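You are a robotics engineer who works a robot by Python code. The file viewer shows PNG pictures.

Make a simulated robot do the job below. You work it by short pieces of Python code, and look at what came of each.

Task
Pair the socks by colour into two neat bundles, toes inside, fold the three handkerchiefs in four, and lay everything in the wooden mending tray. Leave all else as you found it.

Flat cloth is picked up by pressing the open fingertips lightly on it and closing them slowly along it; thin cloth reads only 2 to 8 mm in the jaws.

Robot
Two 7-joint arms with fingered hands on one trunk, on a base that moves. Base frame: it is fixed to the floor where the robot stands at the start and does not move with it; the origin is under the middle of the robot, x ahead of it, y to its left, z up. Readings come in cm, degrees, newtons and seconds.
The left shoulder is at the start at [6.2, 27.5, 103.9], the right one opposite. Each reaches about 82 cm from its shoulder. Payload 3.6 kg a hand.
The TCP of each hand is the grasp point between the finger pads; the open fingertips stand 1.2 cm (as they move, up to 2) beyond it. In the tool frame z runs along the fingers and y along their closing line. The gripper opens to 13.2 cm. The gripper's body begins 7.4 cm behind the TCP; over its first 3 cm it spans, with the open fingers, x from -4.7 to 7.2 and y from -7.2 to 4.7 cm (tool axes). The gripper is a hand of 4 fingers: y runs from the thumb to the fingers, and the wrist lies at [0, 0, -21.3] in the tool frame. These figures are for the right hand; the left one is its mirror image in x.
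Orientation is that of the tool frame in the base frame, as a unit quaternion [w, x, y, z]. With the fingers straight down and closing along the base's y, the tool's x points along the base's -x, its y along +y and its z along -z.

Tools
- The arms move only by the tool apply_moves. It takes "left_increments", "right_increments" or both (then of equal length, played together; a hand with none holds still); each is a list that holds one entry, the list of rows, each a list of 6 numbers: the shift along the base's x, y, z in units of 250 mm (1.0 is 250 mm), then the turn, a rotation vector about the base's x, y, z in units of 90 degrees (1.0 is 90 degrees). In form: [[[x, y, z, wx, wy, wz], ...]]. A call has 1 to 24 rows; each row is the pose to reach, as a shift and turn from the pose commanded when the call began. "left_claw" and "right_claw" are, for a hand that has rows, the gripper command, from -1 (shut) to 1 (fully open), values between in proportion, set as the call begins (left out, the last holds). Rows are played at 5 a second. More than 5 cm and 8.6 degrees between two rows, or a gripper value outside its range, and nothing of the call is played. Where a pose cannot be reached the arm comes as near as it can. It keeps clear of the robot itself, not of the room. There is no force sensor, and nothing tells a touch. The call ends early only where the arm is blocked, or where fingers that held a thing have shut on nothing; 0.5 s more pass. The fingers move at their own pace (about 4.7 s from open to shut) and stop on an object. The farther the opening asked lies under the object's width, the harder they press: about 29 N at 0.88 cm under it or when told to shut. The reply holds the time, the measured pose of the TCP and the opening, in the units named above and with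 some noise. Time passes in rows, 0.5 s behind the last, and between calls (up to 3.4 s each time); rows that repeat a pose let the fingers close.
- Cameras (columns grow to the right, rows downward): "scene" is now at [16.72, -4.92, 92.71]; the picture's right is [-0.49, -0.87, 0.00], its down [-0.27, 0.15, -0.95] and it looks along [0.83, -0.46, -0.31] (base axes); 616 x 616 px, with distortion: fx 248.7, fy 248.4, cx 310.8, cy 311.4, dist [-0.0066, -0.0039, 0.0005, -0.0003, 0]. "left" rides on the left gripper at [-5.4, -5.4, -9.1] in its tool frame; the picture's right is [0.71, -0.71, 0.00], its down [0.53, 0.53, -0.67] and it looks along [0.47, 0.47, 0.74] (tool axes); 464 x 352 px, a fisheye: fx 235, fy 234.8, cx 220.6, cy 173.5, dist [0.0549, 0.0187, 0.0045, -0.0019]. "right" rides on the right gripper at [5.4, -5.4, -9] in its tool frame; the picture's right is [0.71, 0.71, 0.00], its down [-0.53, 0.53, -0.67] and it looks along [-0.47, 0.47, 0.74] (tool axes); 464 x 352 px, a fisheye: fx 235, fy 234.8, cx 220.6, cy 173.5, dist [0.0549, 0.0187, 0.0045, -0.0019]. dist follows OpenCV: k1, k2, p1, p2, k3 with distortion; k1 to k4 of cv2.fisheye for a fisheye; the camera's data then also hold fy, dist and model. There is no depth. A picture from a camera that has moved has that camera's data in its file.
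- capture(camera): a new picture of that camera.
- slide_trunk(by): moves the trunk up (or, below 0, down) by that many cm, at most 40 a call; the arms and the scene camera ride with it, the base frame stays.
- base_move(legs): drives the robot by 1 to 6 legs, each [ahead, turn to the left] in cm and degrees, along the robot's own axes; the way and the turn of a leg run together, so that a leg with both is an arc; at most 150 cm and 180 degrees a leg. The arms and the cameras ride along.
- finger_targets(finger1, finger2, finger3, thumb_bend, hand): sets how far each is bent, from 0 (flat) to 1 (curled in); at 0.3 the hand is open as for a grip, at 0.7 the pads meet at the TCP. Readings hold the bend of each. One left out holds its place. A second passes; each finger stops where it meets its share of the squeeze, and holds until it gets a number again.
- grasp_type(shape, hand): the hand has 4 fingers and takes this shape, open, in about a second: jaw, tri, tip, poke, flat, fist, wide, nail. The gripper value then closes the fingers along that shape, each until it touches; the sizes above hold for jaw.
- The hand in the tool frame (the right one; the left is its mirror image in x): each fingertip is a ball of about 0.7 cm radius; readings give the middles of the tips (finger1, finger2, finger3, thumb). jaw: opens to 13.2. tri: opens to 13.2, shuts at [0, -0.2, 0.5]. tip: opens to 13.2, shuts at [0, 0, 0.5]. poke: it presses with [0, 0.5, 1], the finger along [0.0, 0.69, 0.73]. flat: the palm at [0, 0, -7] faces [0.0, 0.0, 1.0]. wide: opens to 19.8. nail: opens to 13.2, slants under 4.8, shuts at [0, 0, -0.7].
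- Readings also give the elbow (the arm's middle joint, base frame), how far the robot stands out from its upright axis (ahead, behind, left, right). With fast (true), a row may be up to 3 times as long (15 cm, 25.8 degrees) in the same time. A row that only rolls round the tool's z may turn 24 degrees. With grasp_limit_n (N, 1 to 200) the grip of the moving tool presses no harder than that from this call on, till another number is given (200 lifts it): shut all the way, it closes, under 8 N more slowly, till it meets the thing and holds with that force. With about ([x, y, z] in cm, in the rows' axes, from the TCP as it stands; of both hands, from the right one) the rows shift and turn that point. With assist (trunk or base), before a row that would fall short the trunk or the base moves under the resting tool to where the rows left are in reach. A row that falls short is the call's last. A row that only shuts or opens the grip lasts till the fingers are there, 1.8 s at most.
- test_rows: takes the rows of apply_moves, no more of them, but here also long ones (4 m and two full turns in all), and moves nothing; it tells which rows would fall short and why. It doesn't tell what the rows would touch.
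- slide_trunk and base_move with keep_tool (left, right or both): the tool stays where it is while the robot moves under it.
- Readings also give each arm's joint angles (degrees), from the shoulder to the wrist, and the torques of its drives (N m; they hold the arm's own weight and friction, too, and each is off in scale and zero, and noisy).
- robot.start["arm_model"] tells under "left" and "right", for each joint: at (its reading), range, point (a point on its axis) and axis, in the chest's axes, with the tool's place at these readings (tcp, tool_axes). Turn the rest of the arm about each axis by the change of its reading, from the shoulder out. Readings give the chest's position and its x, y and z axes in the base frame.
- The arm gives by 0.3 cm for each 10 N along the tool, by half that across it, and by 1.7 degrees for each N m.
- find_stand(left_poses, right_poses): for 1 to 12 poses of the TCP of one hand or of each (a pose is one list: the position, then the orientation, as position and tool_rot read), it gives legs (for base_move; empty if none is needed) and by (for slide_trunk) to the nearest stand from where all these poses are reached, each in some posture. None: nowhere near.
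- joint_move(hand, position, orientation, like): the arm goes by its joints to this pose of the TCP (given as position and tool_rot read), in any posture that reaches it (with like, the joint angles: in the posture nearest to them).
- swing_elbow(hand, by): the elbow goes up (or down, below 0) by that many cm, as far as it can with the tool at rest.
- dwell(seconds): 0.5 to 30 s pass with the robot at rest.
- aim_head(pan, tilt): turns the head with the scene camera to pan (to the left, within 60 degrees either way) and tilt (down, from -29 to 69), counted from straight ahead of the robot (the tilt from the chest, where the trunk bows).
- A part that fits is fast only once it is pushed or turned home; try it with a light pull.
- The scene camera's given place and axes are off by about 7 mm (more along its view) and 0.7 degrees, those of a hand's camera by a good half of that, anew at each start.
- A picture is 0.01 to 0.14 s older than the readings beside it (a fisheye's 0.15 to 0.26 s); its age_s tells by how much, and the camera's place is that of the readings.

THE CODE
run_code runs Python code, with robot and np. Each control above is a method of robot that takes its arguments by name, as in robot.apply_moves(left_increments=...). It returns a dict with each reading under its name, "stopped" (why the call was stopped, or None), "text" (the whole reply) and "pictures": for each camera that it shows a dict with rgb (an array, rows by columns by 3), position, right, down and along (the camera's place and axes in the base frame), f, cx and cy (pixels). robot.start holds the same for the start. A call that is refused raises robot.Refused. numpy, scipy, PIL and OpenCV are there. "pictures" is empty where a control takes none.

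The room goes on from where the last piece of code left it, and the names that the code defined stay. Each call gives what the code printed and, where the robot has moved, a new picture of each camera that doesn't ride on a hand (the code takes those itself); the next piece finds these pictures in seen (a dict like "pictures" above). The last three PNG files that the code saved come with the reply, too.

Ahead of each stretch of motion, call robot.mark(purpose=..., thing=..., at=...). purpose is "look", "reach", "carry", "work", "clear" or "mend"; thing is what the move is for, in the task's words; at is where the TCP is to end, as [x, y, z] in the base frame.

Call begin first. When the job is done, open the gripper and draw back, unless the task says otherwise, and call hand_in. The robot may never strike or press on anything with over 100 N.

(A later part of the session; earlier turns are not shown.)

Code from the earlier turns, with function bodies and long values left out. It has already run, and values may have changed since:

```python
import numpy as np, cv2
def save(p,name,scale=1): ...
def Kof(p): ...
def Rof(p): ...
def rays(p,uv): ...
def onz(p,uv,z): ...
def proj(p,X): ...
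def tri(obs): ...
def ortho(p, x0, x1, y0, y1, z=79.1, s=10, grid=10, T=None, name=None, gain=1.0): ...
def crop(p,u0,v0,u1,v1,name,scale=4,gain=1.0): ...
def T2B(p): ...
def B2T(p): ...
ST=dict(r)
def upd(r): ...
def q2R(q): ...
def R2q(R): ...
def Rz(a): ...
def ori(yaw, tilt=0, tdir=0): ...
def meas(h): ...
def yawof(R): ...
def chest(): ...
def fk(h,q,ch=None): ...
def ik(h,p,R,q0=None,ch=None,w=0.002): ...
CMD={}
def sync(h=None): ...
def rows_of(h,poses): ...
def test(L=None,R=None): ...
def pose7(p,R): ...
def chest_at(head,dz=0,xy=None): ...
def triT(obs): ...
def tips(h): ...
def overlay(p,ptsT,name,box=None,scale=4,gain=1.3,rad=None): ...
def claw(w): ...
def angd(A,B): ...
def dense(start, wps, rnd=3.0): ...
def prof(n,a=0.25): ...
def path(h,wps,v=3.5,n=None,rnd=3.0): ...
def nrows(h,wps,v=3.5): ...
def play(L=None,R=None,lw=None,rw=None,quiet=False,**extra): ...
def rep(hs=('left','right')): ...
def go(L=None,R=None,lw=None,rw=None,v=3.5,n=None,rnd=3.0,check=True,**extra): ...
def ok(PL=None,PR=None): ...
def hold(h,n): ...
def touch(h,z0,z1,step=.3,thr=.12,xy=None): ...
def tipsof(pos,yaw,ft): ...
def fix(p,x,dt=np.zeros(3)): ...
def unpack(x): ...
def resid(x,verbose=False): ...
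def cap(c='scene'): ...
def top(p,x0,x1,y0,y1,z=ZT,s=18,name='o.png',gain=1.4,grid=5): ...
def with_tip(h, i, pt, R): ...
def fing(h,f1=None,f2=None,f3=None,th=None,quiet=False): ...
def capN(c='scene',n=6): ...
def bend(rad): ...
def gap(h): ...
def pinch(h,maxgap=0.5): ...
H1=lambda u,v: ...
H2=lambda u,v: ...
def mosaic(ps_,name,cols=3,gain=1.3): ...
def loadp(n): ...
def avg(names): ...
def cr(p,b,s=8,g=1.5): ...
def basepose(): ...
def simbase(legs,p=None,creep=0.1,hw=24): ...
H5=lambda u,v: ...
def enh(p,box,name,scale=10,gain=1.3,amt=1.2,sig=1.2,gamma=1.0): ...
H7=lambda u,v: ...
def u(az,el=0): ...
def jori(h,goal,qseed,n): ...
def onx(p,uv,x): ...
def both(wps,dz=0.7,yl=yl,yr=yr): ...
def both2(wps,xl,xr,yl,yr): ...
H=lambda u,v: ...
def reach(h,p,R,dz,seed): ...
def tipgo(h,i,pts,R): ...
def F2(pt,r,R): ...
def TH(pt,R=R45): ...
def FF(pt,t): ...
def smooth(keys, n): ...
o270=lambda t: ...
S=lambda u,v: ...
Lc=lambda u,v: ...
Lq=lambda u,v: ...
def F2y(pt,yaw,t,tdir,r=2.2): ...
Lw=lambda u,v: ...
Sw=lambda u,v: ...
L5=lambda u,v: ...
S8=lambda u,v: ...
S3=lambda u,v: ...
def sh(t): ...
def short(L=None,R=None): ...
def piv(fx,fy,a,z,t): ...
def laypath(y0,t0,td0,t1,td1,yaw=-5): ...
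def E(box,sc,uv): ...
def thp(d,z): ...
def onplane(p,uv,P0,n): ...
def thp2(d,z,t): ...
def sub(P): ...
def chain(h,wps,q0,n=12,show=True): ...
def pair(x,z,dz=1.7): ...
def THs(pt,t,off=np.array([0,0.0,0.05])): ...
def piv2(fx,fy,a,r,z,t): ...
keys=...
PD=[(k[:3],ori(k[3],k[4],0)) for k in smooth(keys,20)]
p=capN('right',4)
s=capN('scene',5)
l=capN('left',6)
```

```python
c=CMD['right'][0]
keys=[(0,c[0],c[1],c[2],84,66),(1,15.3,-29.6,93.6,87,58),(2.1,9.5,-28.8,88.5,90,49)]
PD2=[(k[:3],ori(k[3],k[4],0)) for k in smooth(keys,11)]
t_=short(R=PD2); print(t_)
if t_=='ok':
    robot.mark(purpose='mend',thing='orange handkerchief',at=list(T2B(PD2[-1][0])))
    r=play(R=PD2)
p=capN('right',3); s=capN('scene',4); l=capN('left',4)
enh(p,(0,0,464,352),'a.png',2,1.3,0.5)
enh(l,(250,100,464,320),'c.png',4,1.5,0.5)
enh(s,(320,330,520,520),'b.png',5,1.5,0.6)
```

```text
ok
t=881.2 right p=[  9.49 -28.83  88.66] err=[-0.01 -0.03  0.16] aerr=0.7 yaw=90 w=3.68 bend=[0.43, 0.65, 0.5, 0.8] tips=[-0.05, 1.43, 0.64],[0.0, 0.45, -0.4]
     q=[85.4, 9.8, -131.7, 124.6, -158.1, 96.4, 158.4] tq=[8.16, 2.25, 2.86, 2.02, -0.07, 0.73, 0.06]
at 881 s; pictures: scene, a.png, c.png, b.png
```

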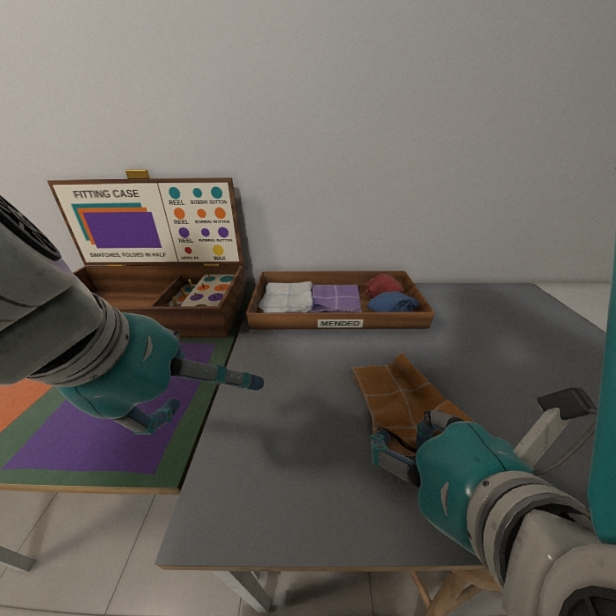

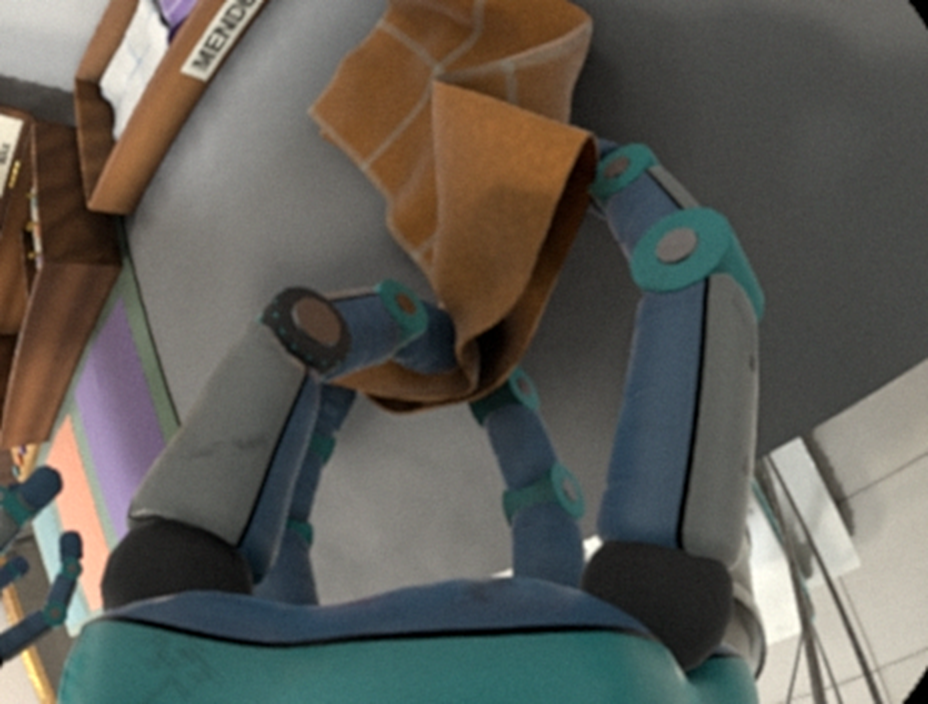

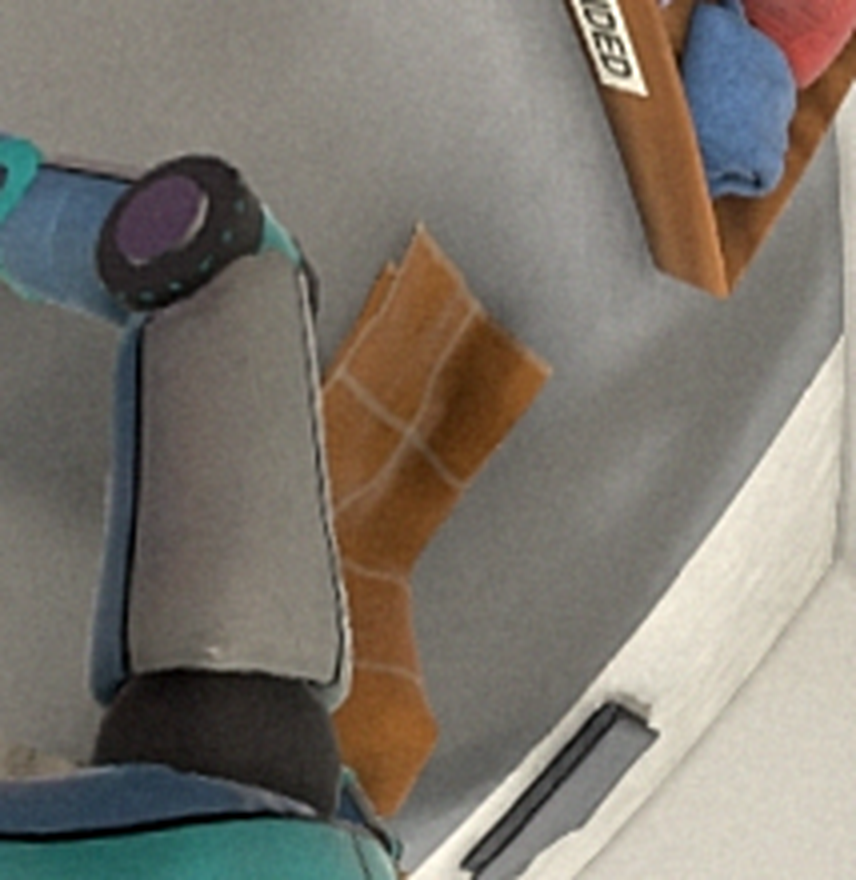

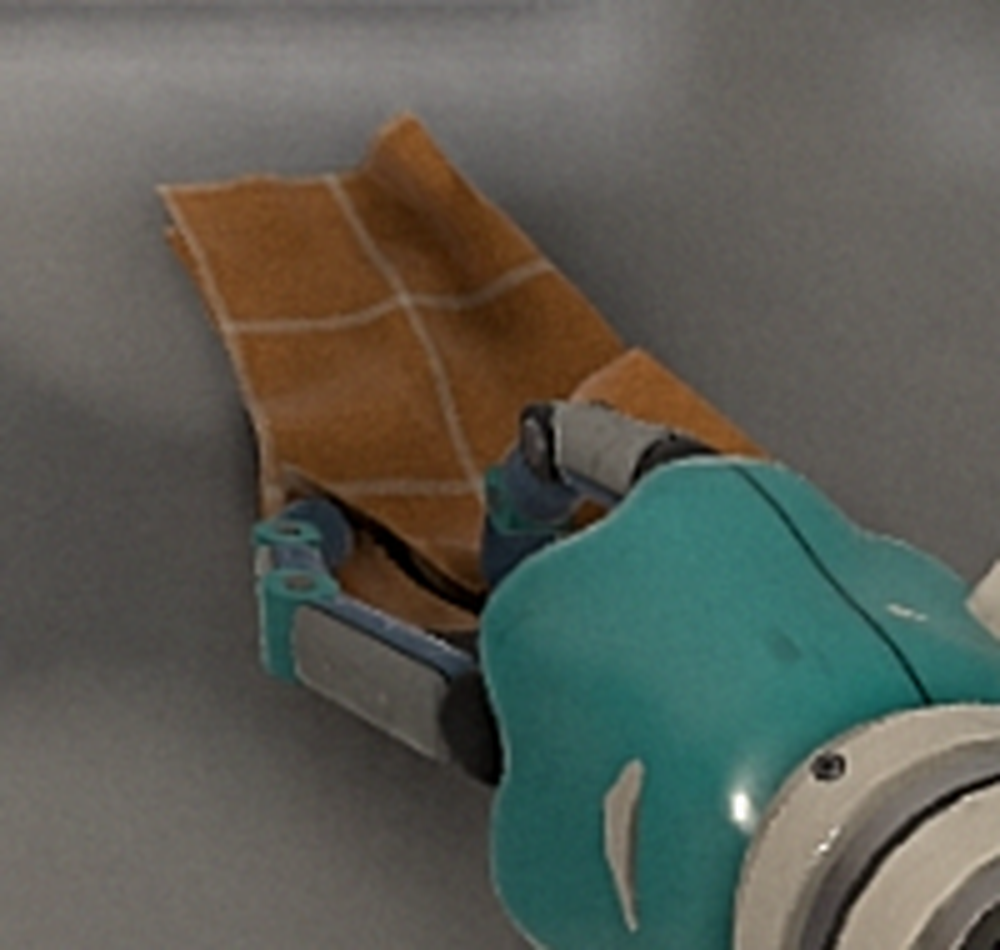

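```python
r=fing('right',f2=0.75,th=0.685)
p=capN('right',3); s=capN('scene',4)
enh(p,(100,0,400,260),'a.png',3.5,1.4,0.6)
enh(s,(340,340,500,500),'b.png',6,1.6,0.6)
```

```text
right [0.43, 0.7, 0.5, 0.78] [[5.06, 0.04, 0.92], [0.0, 0.8, 0.4], [-4.01, 0.09, 0.56], [0.03, -0.47, -0.28]]
Traceback (most recent call last):
  File "code349", line 3, in <module>
    enh(p,(100,0,400,260),'a.png',3.5,1.4,0.6)
    ~~~^^^^^^^^^^^^^^^^^^^^^^^^^^^^^^^^^^^^^^^
  File "code109", line 8, in enh
    Image.fromarray(a.astype(np.uint8)).resize(((u1-u0)*scale,(v1-v0)*scale),Image.LANCZOS).save(name)
    ~~~~~~~~~~~~~~~~~~~~~~~~~~~~~~~~~~~~~~~~~~^^^^^^^^^^^^^^^^^^^^^^^^^^^^^^^^^^^^^^^^^^^^^
TypeError: 'float' object cannot be interpreted as an integer
at 883 s; pictures: scene
```

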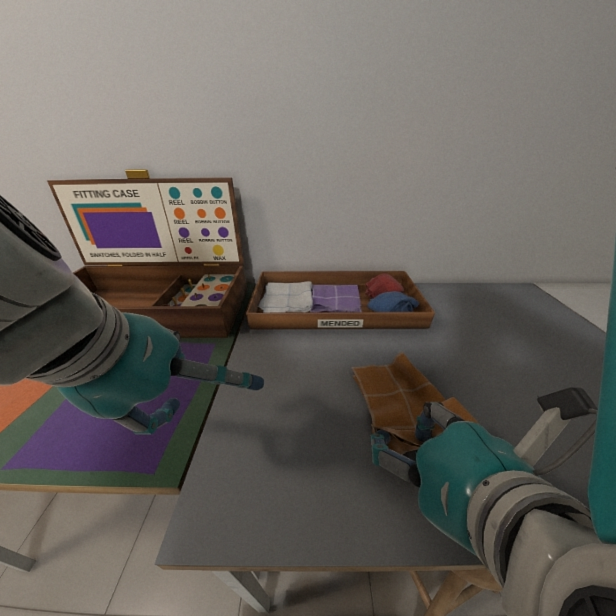

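```python
p=capN('right',3); s=capN('scene',4)
enh(p,(100,0,400,260),'a.png',4,1.4,0.6)
enh(s,(340,340,500,500),'b.png',6,1.6,0.6)
r=robot.capture(camera='right'); print({k:r[k] for k in r if 'right_bend' in k or 'right_fingertips' in k or k=='t'}); print(r['text'][:300])
```

```text
{}
taken
at 883 s; pictures: a.png, b.png
```

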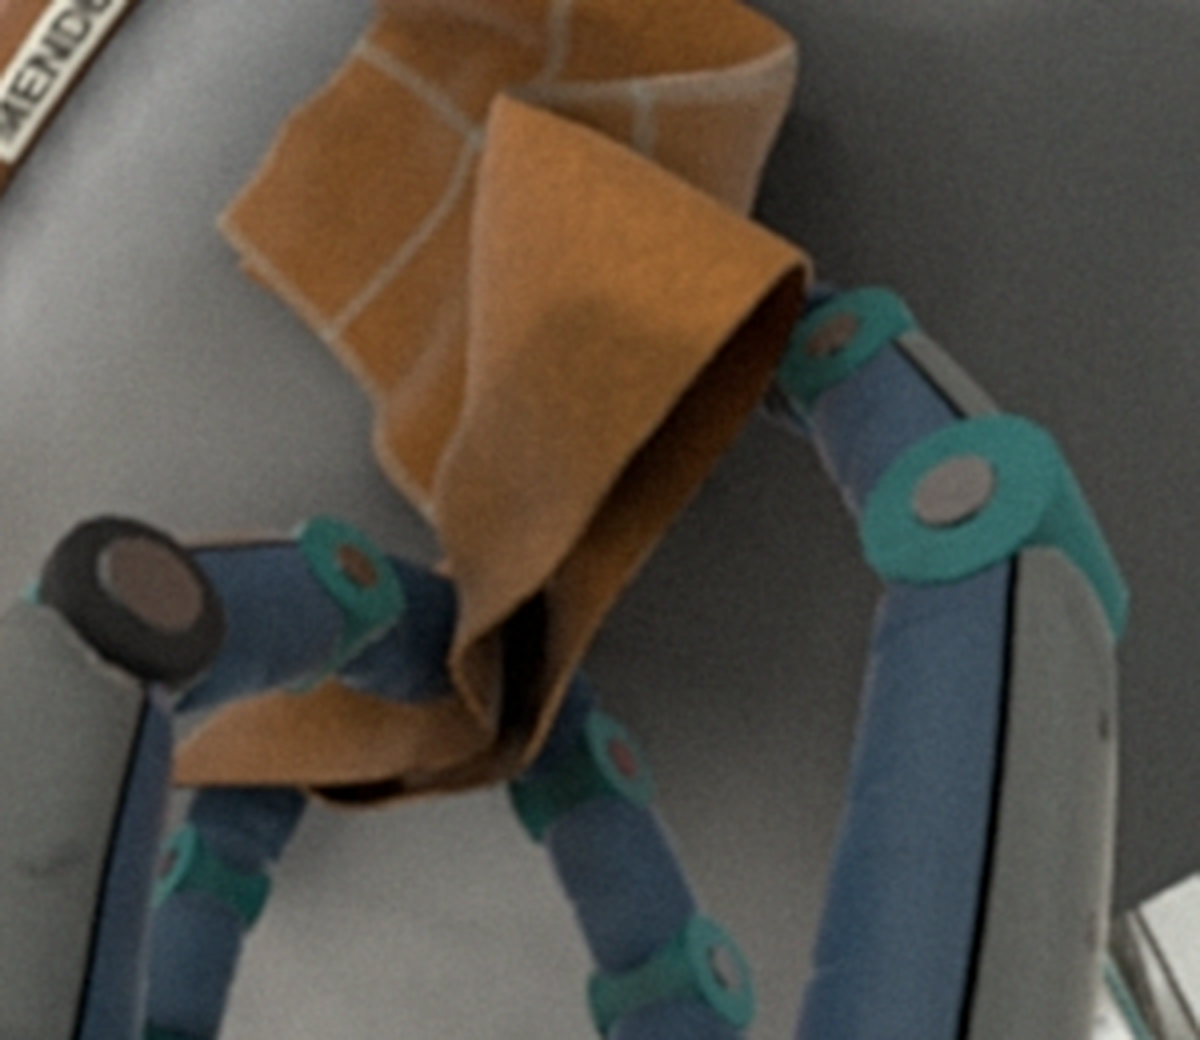

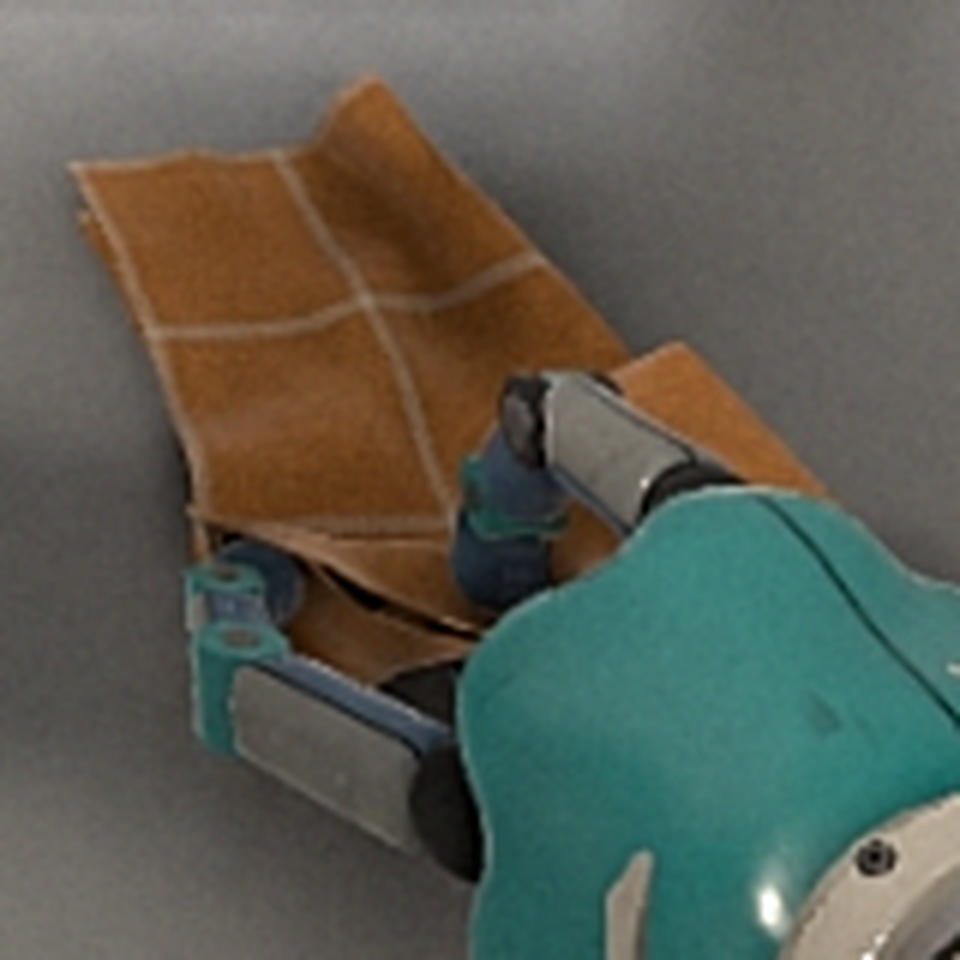

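```python
r=play(R=hold('right',1)); print(ST['right_fingertips'])
```

```text
t=883.4 right p=[  9.48 -28.83  88.67] err=[-0.02 -0.03  0.17] aerr=0.7 yaw=90 w=3.56 bend=[0.43, 0.72, 0.5, 0.67] tips=[0.01, 0.56, 0.17],[-0.03, -0.94, 0.39]
     q=[85.4, 9.8, -131.8, 124.6, -158.1, 96.4, 158.4] tq=[8.57, 2.4, 2.77, 1.83, -0.08, 0.64, 0.0]
[[5.06, 0.04, 0.92], [0.01, 0.56, 0.17], [-4.01, 0.09, 0.56], [-0.03, -0.94, 0.39]]
at 884 s; pictures: scene
```

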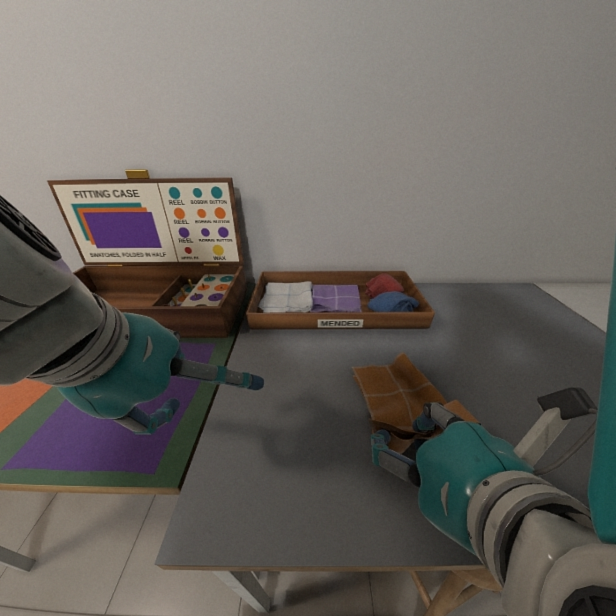

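```python
p=capN('right',4); s=capN('scene',5)
enh(p,(100,0,400,260),'a.png',4,1.4,0.6)
enh(s,(360,390,470,490),'b.png',9,1.9,0.6)
```

```text
at 884 s; pictures: a.png, b.png
```

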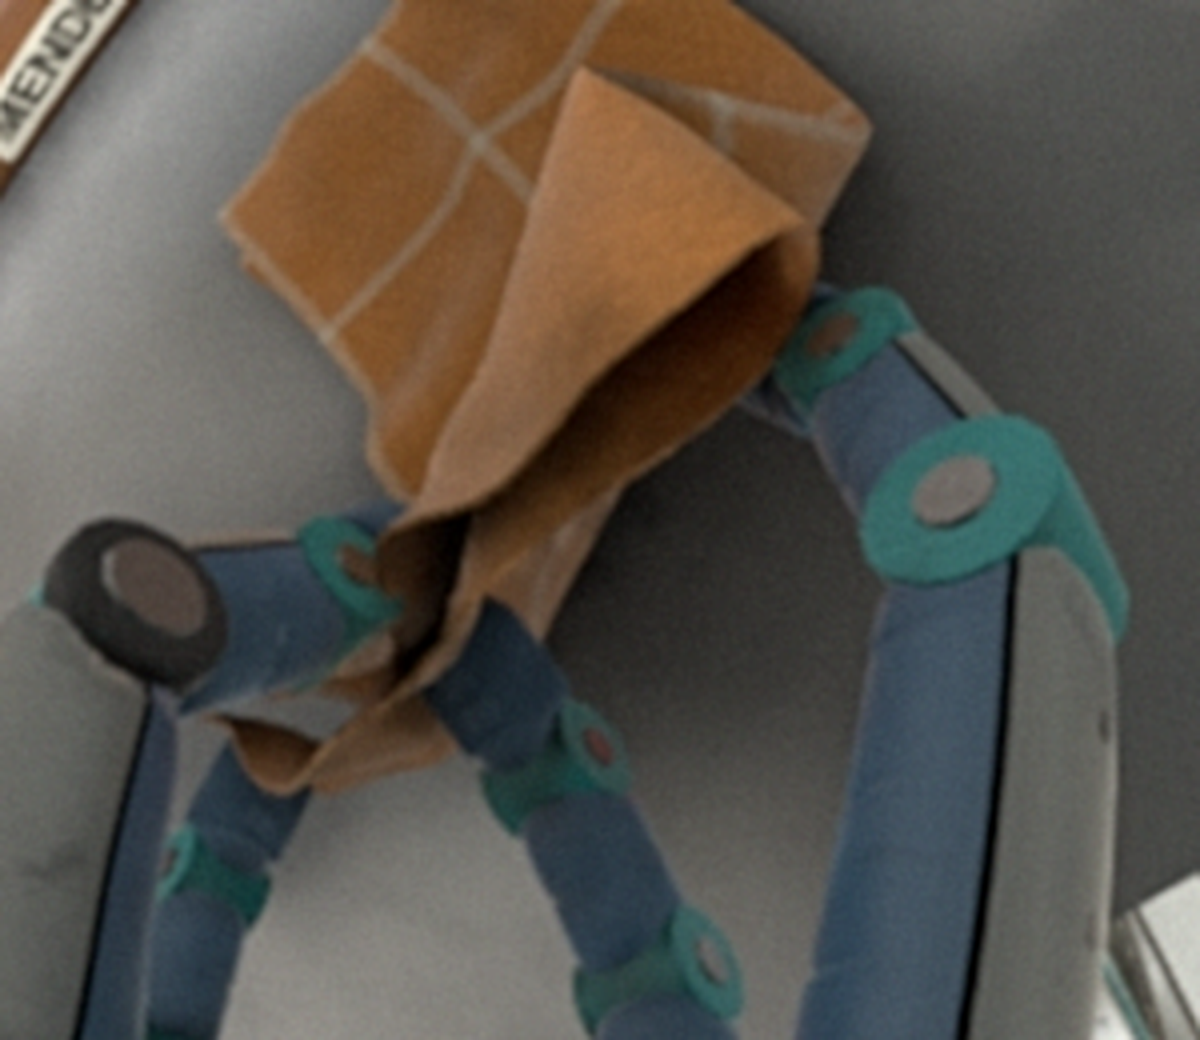

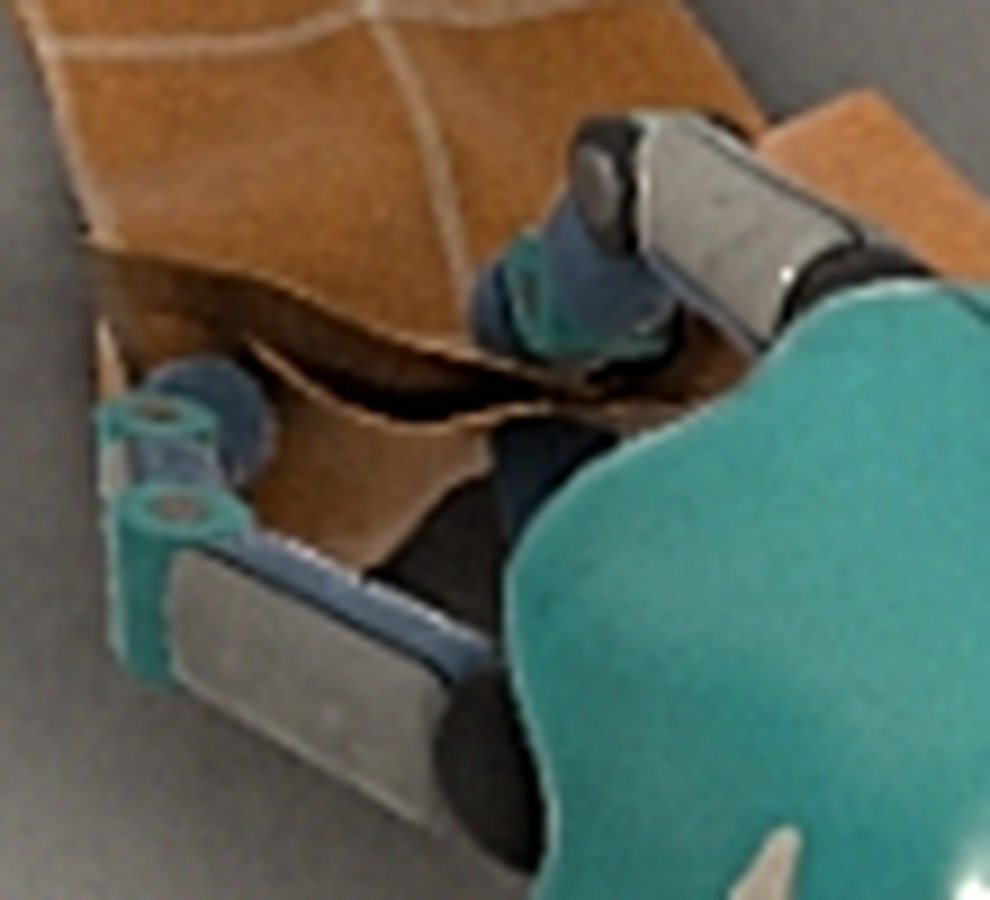

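```python
keys=[(0,9.5,-28.8,88.5,49),(1,16,-28.2,94.8,57),(2.1,23,-26.7,102,67),(3.3,30,-24,110.3,76)]
PU=[(k[:3],ori(90,k[3],0)) for k in smooth(keys,18)]
t_=short(R=PU); print(t_)
if t_=='ok':
    robot.mark(purpose='carry',thing='orange handkerchief',at=list(T2B(PU[-1][0])))
    r=fing('right',f1=0.51,f2=0.77)
    r=play(R=PU)
    print(ST['right_fingertips'])
p=capN('right',3); s=capN('scene',4); l=capN('left',4)
enh(p,(0,0,464,352),'a.png',2,1.3,0.5)
enh(l,(300,40,464,240),'c.png',5,1.4,0.5)
enh(s,(280,160,430,370),'b.png',5,1.5,0.6)
```

```text
ok
right [0.45, 0.75, 0.5, 0.68] [[4.6, 0.03, 0.91], [-0.05, -0.05, -0.08], [-4.01, 0.09, 0.56], [-0.02, -1.04, 0.59]]
t=889.0 right p=[ 30.08 -24.01 110.5 ] err=[ 0.08 -0.01  0.2 ] aerr=0.3 yaw=90 w=2.52 bend=[0.51, 0.75, 0.5, 0.68] tips=[-0.05, -0.05, -0.08],[-0.02, -1.04, 0.59]
     q=[112.2, 20.8, -124.5, 113.1, -155.7, 85.9, 145.5] tq=[10.16, 4.97, 3.13, -0.79, -0.32, 0.82, 0.04]
[[3.9, -0.04, 0.48], [-0.05, -0.05, -0.08], [-4.01, 0.09, 0.56], [-0.02, -1.04, 0.59]]
at 890 s; pictures: scene, a.png, c.png, b.png
```

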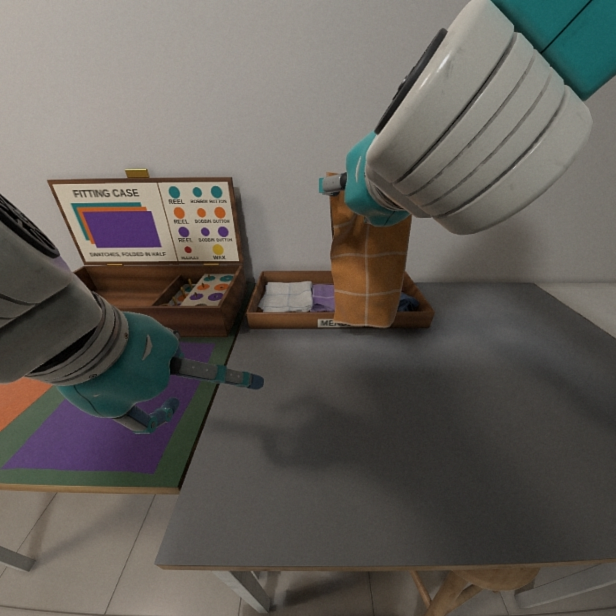

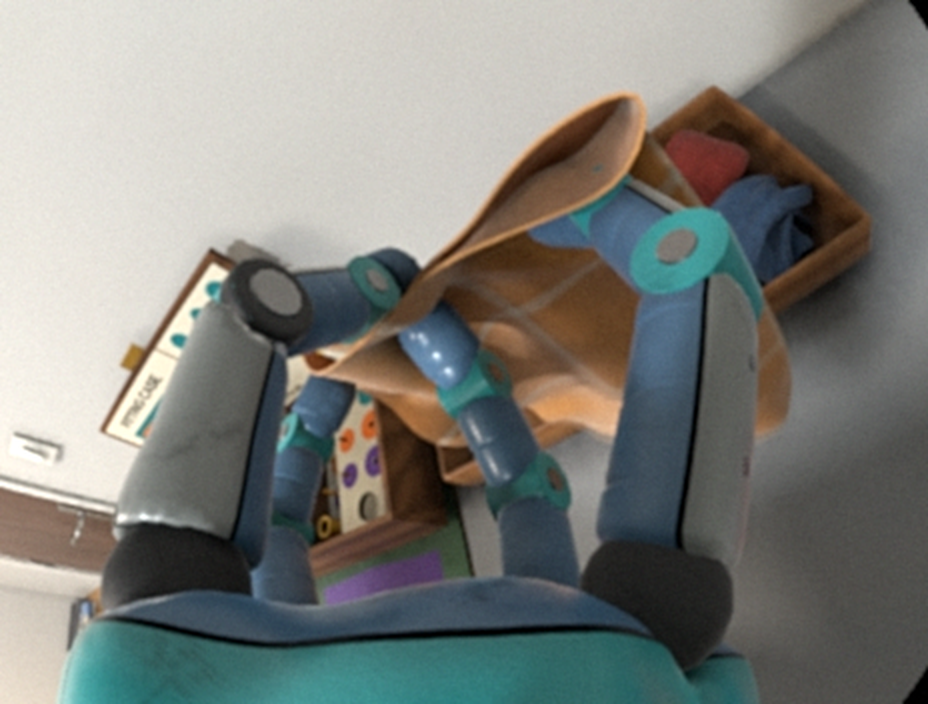

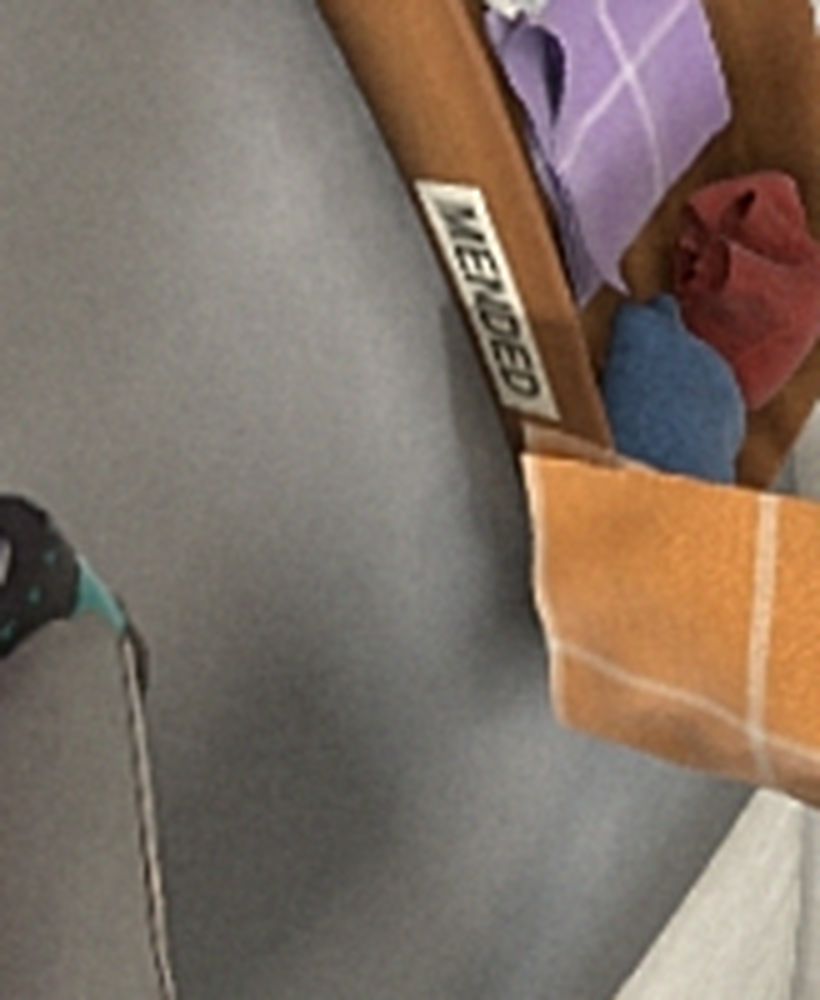

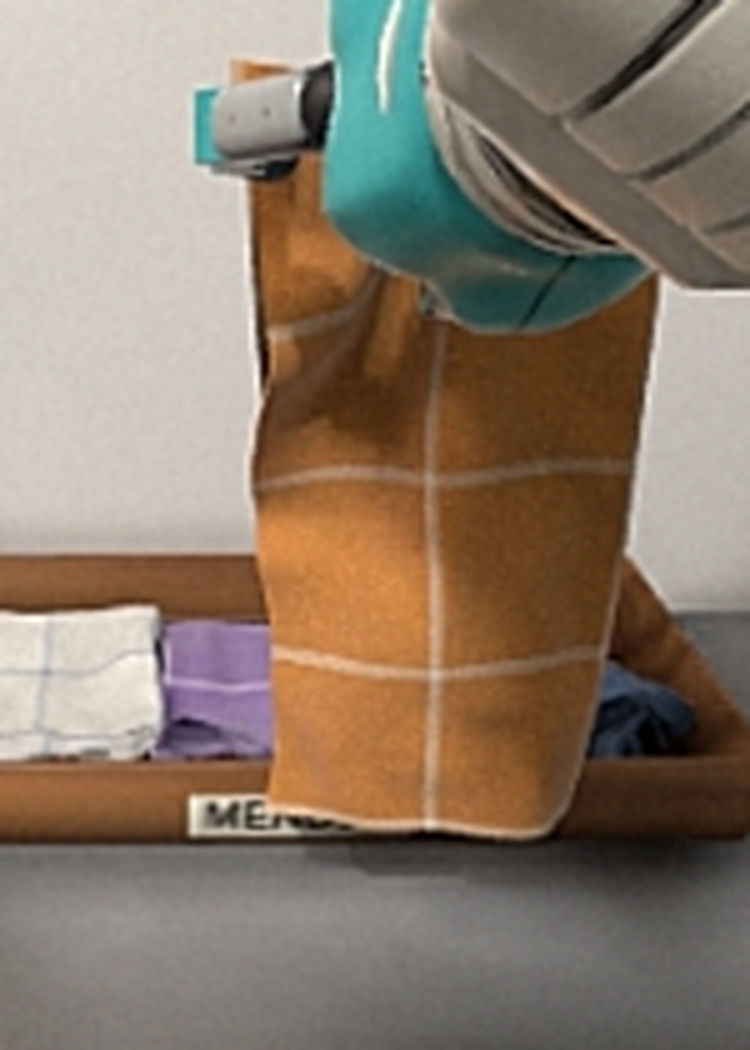

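```python
p=capN('right',4); s=capN('scene',6); l=capN('left',6)
bs=(320,270,420,345); bl=(385,105,464,215)
enh(s,bs,'b.png',10,1.5,0.6); enh(l,bl,'c.png',9,1.3,0.6); enh(p,(130,30,410,250),'a.png',4,1.5,0.6)
```

```text
at 890 s; pictures: b.png, c.png, a.png
```

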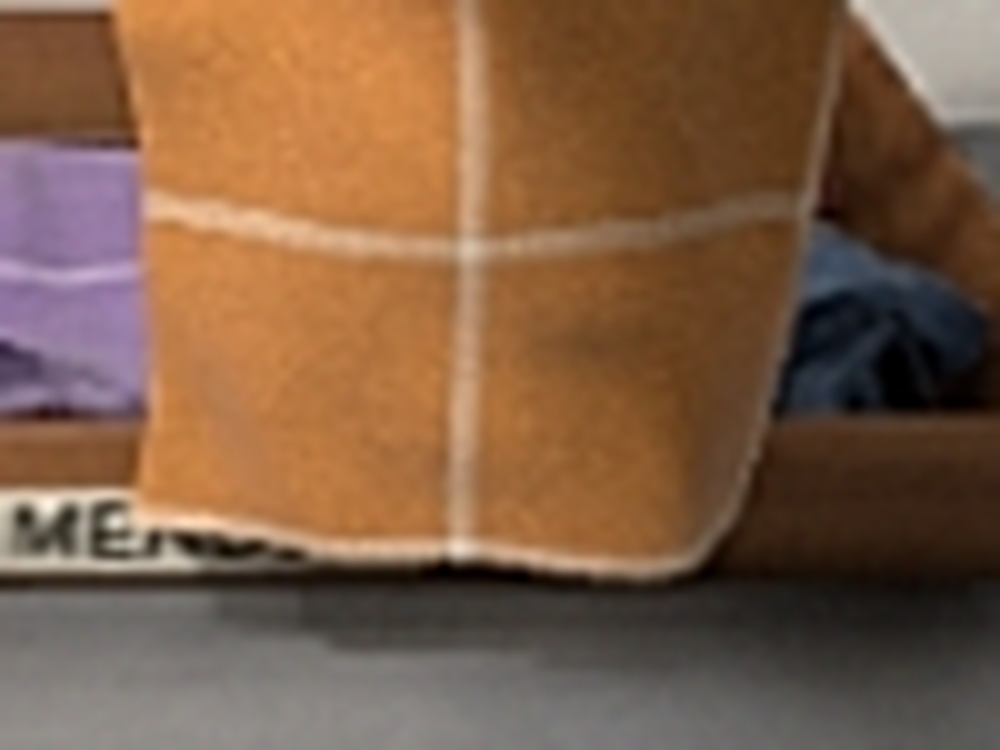

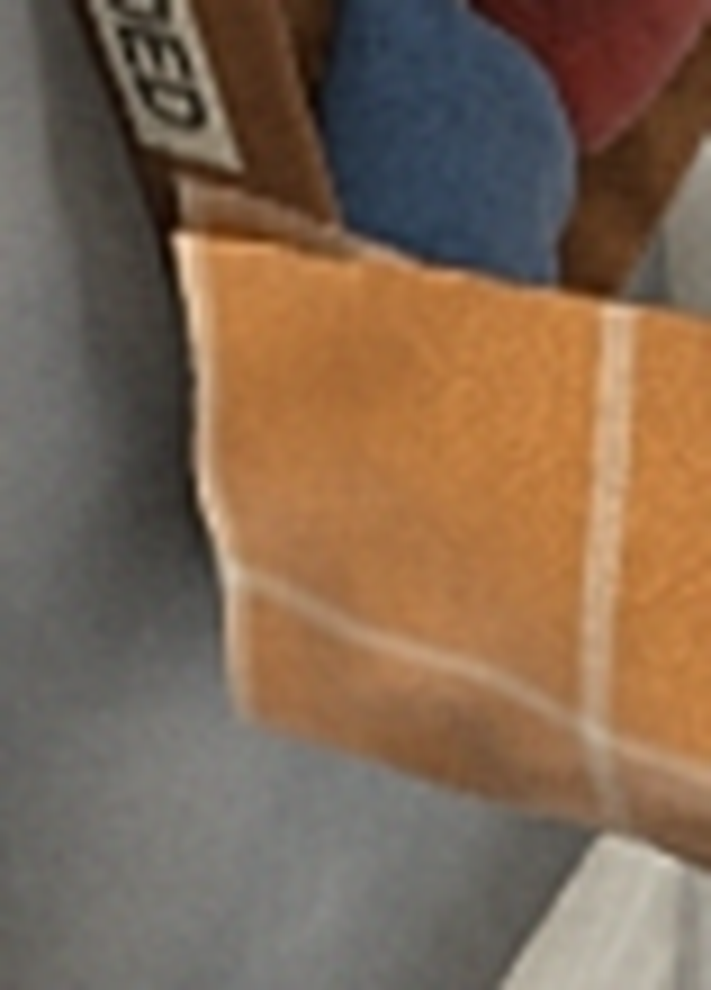

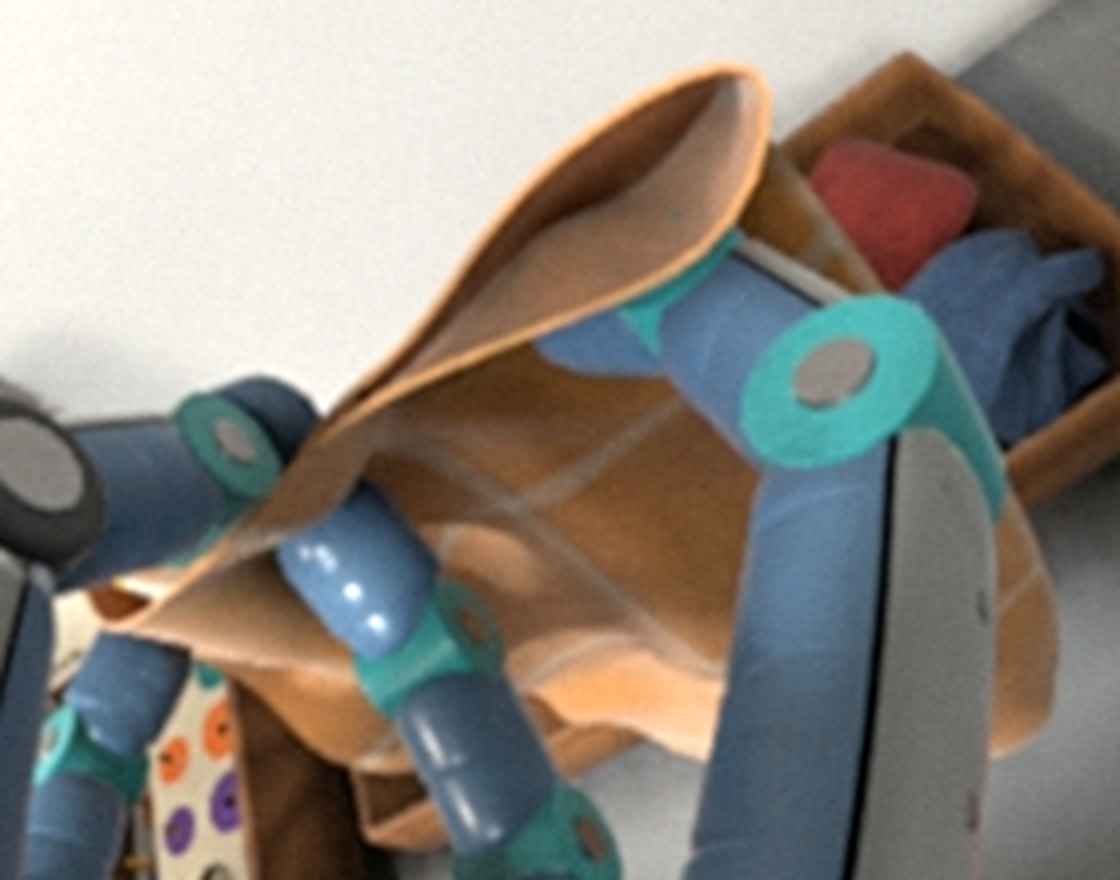

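```python
print(ST['t'],CMD['right'][0],meas('right')[0])
bs=(320,270,420,345); bl=(385,105,464,215)
for nm,a_,b_ in [('left corner',(135,520),(172,233)),('hem mid',(458,560),(228,568)),('line1 left',(145,200),(620,308)),('line1 mid',(470,252),(597,735))]:
    X,e=triT([(s,E(bs,10,a_)),(l,E(bl,9,b_))]); print(nm,X.round(1),e)
X,e=triT([(s,E(bs,10,(458,560))),(l,E(bl,9,(228,568)))]); zh=X[2]
print([B2T(onz(s,E(bs,10,uv),zh)).round(1) for uv in [(135,520),(300,555),(458,560),(660,580),(735,525),(755,470)]])
```

```text
889.0 [ 30.  -24.  110.3] [ 30.08 -24.01 110.5 ]
left corner [ 31.8 -21.   86.8] [0.46 0.46]
hem mid [ 29.8 -26.6  87.5] [0.32 0.32]
line1 left [ 32.8 -21.   93.2] [0.41 0.41]
line1 mid [ 29.5 -26.   94.2] [0.32 0.32]
[array([[ 31.6, -21. ,  87.5]]), array([[ 30.5, -23.9,  87.5]]), array([[ 30.3, -26.7,  87.5]]), array([[ 29.7, -30.3,  87.5]]), array([[ 31.3, -32. ,  87.5]]), array([[ 33. , -32.9,  87.5]])]
at 890 s; pictures: none, as the robot has not moved
```

```python
pp,RR=meas('right')
o=B2T(p['position']); bp=(130,30,410,250)
def tool_on_x(uv,xt):
    d=B2T(np.array(p['position'])+rays(p,np.array(uv,float)))[0]-o
    ot=RR.T@(o-pp); dt=RR.T@d
    return ot+dt*((xt-ot[0])/dt[0])
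for xt in (0.7,0.9,1.1):
    print(xt,'f2 mid',tool_on_x(E(bp,4,(588,838)),xt).round(2),'f2 dist',tool_on_x(E(bp,4,(478,622)),xt).round(2),'th mid',tool_on_x(E(bp,4,(38,462)),xt).round(2),'th dist',tool_on_x(E(bp,4,(235,438)),xt).round(2))
print(ST['trunk travel left (down, up)'])
top(s,34,62,-46,0,82,20,'a.png',1.5,True)
```

```text
0.7 f2 mid [ 0.7  3.6 -3.3] f2 dist [ 0.7   1.88 -0.91] th mid [ 0.7  -3.82 -3.17] th dist [ 0.7  -2.04 -0.98]
0.9 f2 mid [ 0.9   3.24 -3.55] f2 dist [ 0.9   1.59 -1.25] th mid [ 0.9  -3.87 -3.42] th dist [ 0.9  -2.16 -1.32]
1.1 f2 mid [ 1.1   2.88 -3.79] f2 dist [ 1.1  1.3 -1.6] th mid [ 1.1  -3.92 -3.67] th dist [ 1.1  -2.28 -1.66]
[-54.5, 13.0]
at 890 s; pictures: a.png
```

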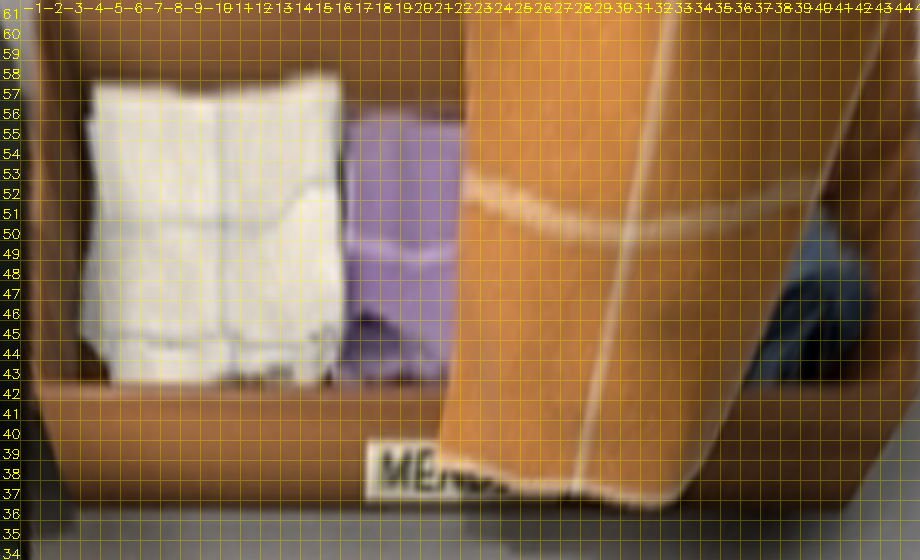

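```python
robot.mark(purpose='carry',thing='orange handkerchief',at=list(T2B(np.array([43.7,-21,105.5]))))
r=upd(robot.slide_trunk(by=-14,keep_tool='both')); print(r['stopped'],r['text'][:200]); sync()
print(CMD['right'][0],ST['right_joint angles'],ST['right_bend'])
c=CMD['right'][0]
keysA=[(0,c[0],c[1],c[2],76),(1.6,38,-22.2,110.0,72),(2.7,43.2,-21,108.8,66),(3.4,43.6,-20.9,106.0,63)]
PA=[(k[:3],ori(90,k[3],0)) for k in smooth(keysA,14)]
keysB=[(0,43.6,-20.9,106.0,63),(0.5,44.9,-21.1,104.7,62.5),(1.1,46.6,-21.5,102.9,62),(2.6,50.8,-22.3,98.7,60),(3.9,54.3,-22.7,94.8,58)]
PB=[(k[:3],ori(90,k[3],0)) for k in smooth(keysB,12)]
keysC=[(0,54.3,-22.7,94.8,58),(0.7,54.2,-22.7,92.5,56),(1.4,52.8,-22.7,90.5,53),(2.3,50.4,-22.7,88.3,50),(3.2,47.9,-22.7,86.5,47),(3.8,46.3,-22.7,85.7,45)]
PC=[(k[:3],ori(90,k[3],0)) for k in smooth(keysC,12)]
print(short(R=PA)); print(short(R=sub(PA+PB))); print(short(R=sub(PA+PB+PC)))
```

```text
None t: 892.7
left_position: [57.53, 3.17, 92.09]
left_tool_rot: [0.133, -0.597, 0.771, -0.174]
left_width: 2.48
left_shape: tip
left_bend: [0.04, 0.63, 0.06, 0.62]
left_fingertips: [[-9.71, 0.0, -0.98], [
[ 29.99 -24.   110.47] [130.9, 34.1, -117.3, 120.5, -142.4, 78.4, 134.2] [0.51, 0.75, 0.5, 0.68]
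ok
ok
ok
at 893 s; pictures: scene
```

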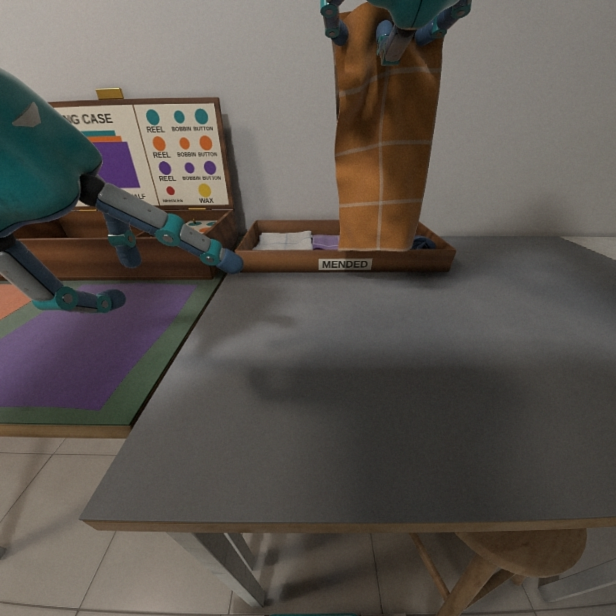

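```python
s0=capN('scene',5); enh(s0,(305,0,480,270),'d.png',4,1.5,0.6)
keysA=[(0,c[0],c[1],c[2],76),(1.6,38,-22.2,110.0,72),(2.7,43.1,-21,108.9,66),(3.3,43.5,-20.9,106.8,64)]
PA=[(k[:3],ori(90,k[3],0)) for k in smooth(keysA,15)]
r=play(R=PA+[PA[-1]])
p=capN('right',3); s=capN('scene',4); l=capN('left',4)
enh(p,(0,0,464,352),'a.png',2,1.4,0.5)
enh(l,(320,0,464,200),'c.png',5,1.4,0.5)
enh(s,(240,30,460,280),'b.png',4,1.5,0.6)
```

```text
t=896.1 right p=[ 43.55 -20.9  106.7 ] err=[ 0.05  0.   -0.1 ] aerr=0.3 yaw=90 w=2.52 bend=[0.51, 0.75, 0.5, 0.68] tips=[-0.05, -0.05, -0.08],[-0.02, -1.04, 0.59]
     q=[120.2, 25.4, -117.0, 82.0, -128.8, 52.2, 110.1] tq=[11.75, 5.09, 3.61, -2.94, -0.36, 0.28, 0.03]
at 896 s; pictures: scene, a.png, c.png, b.png
```

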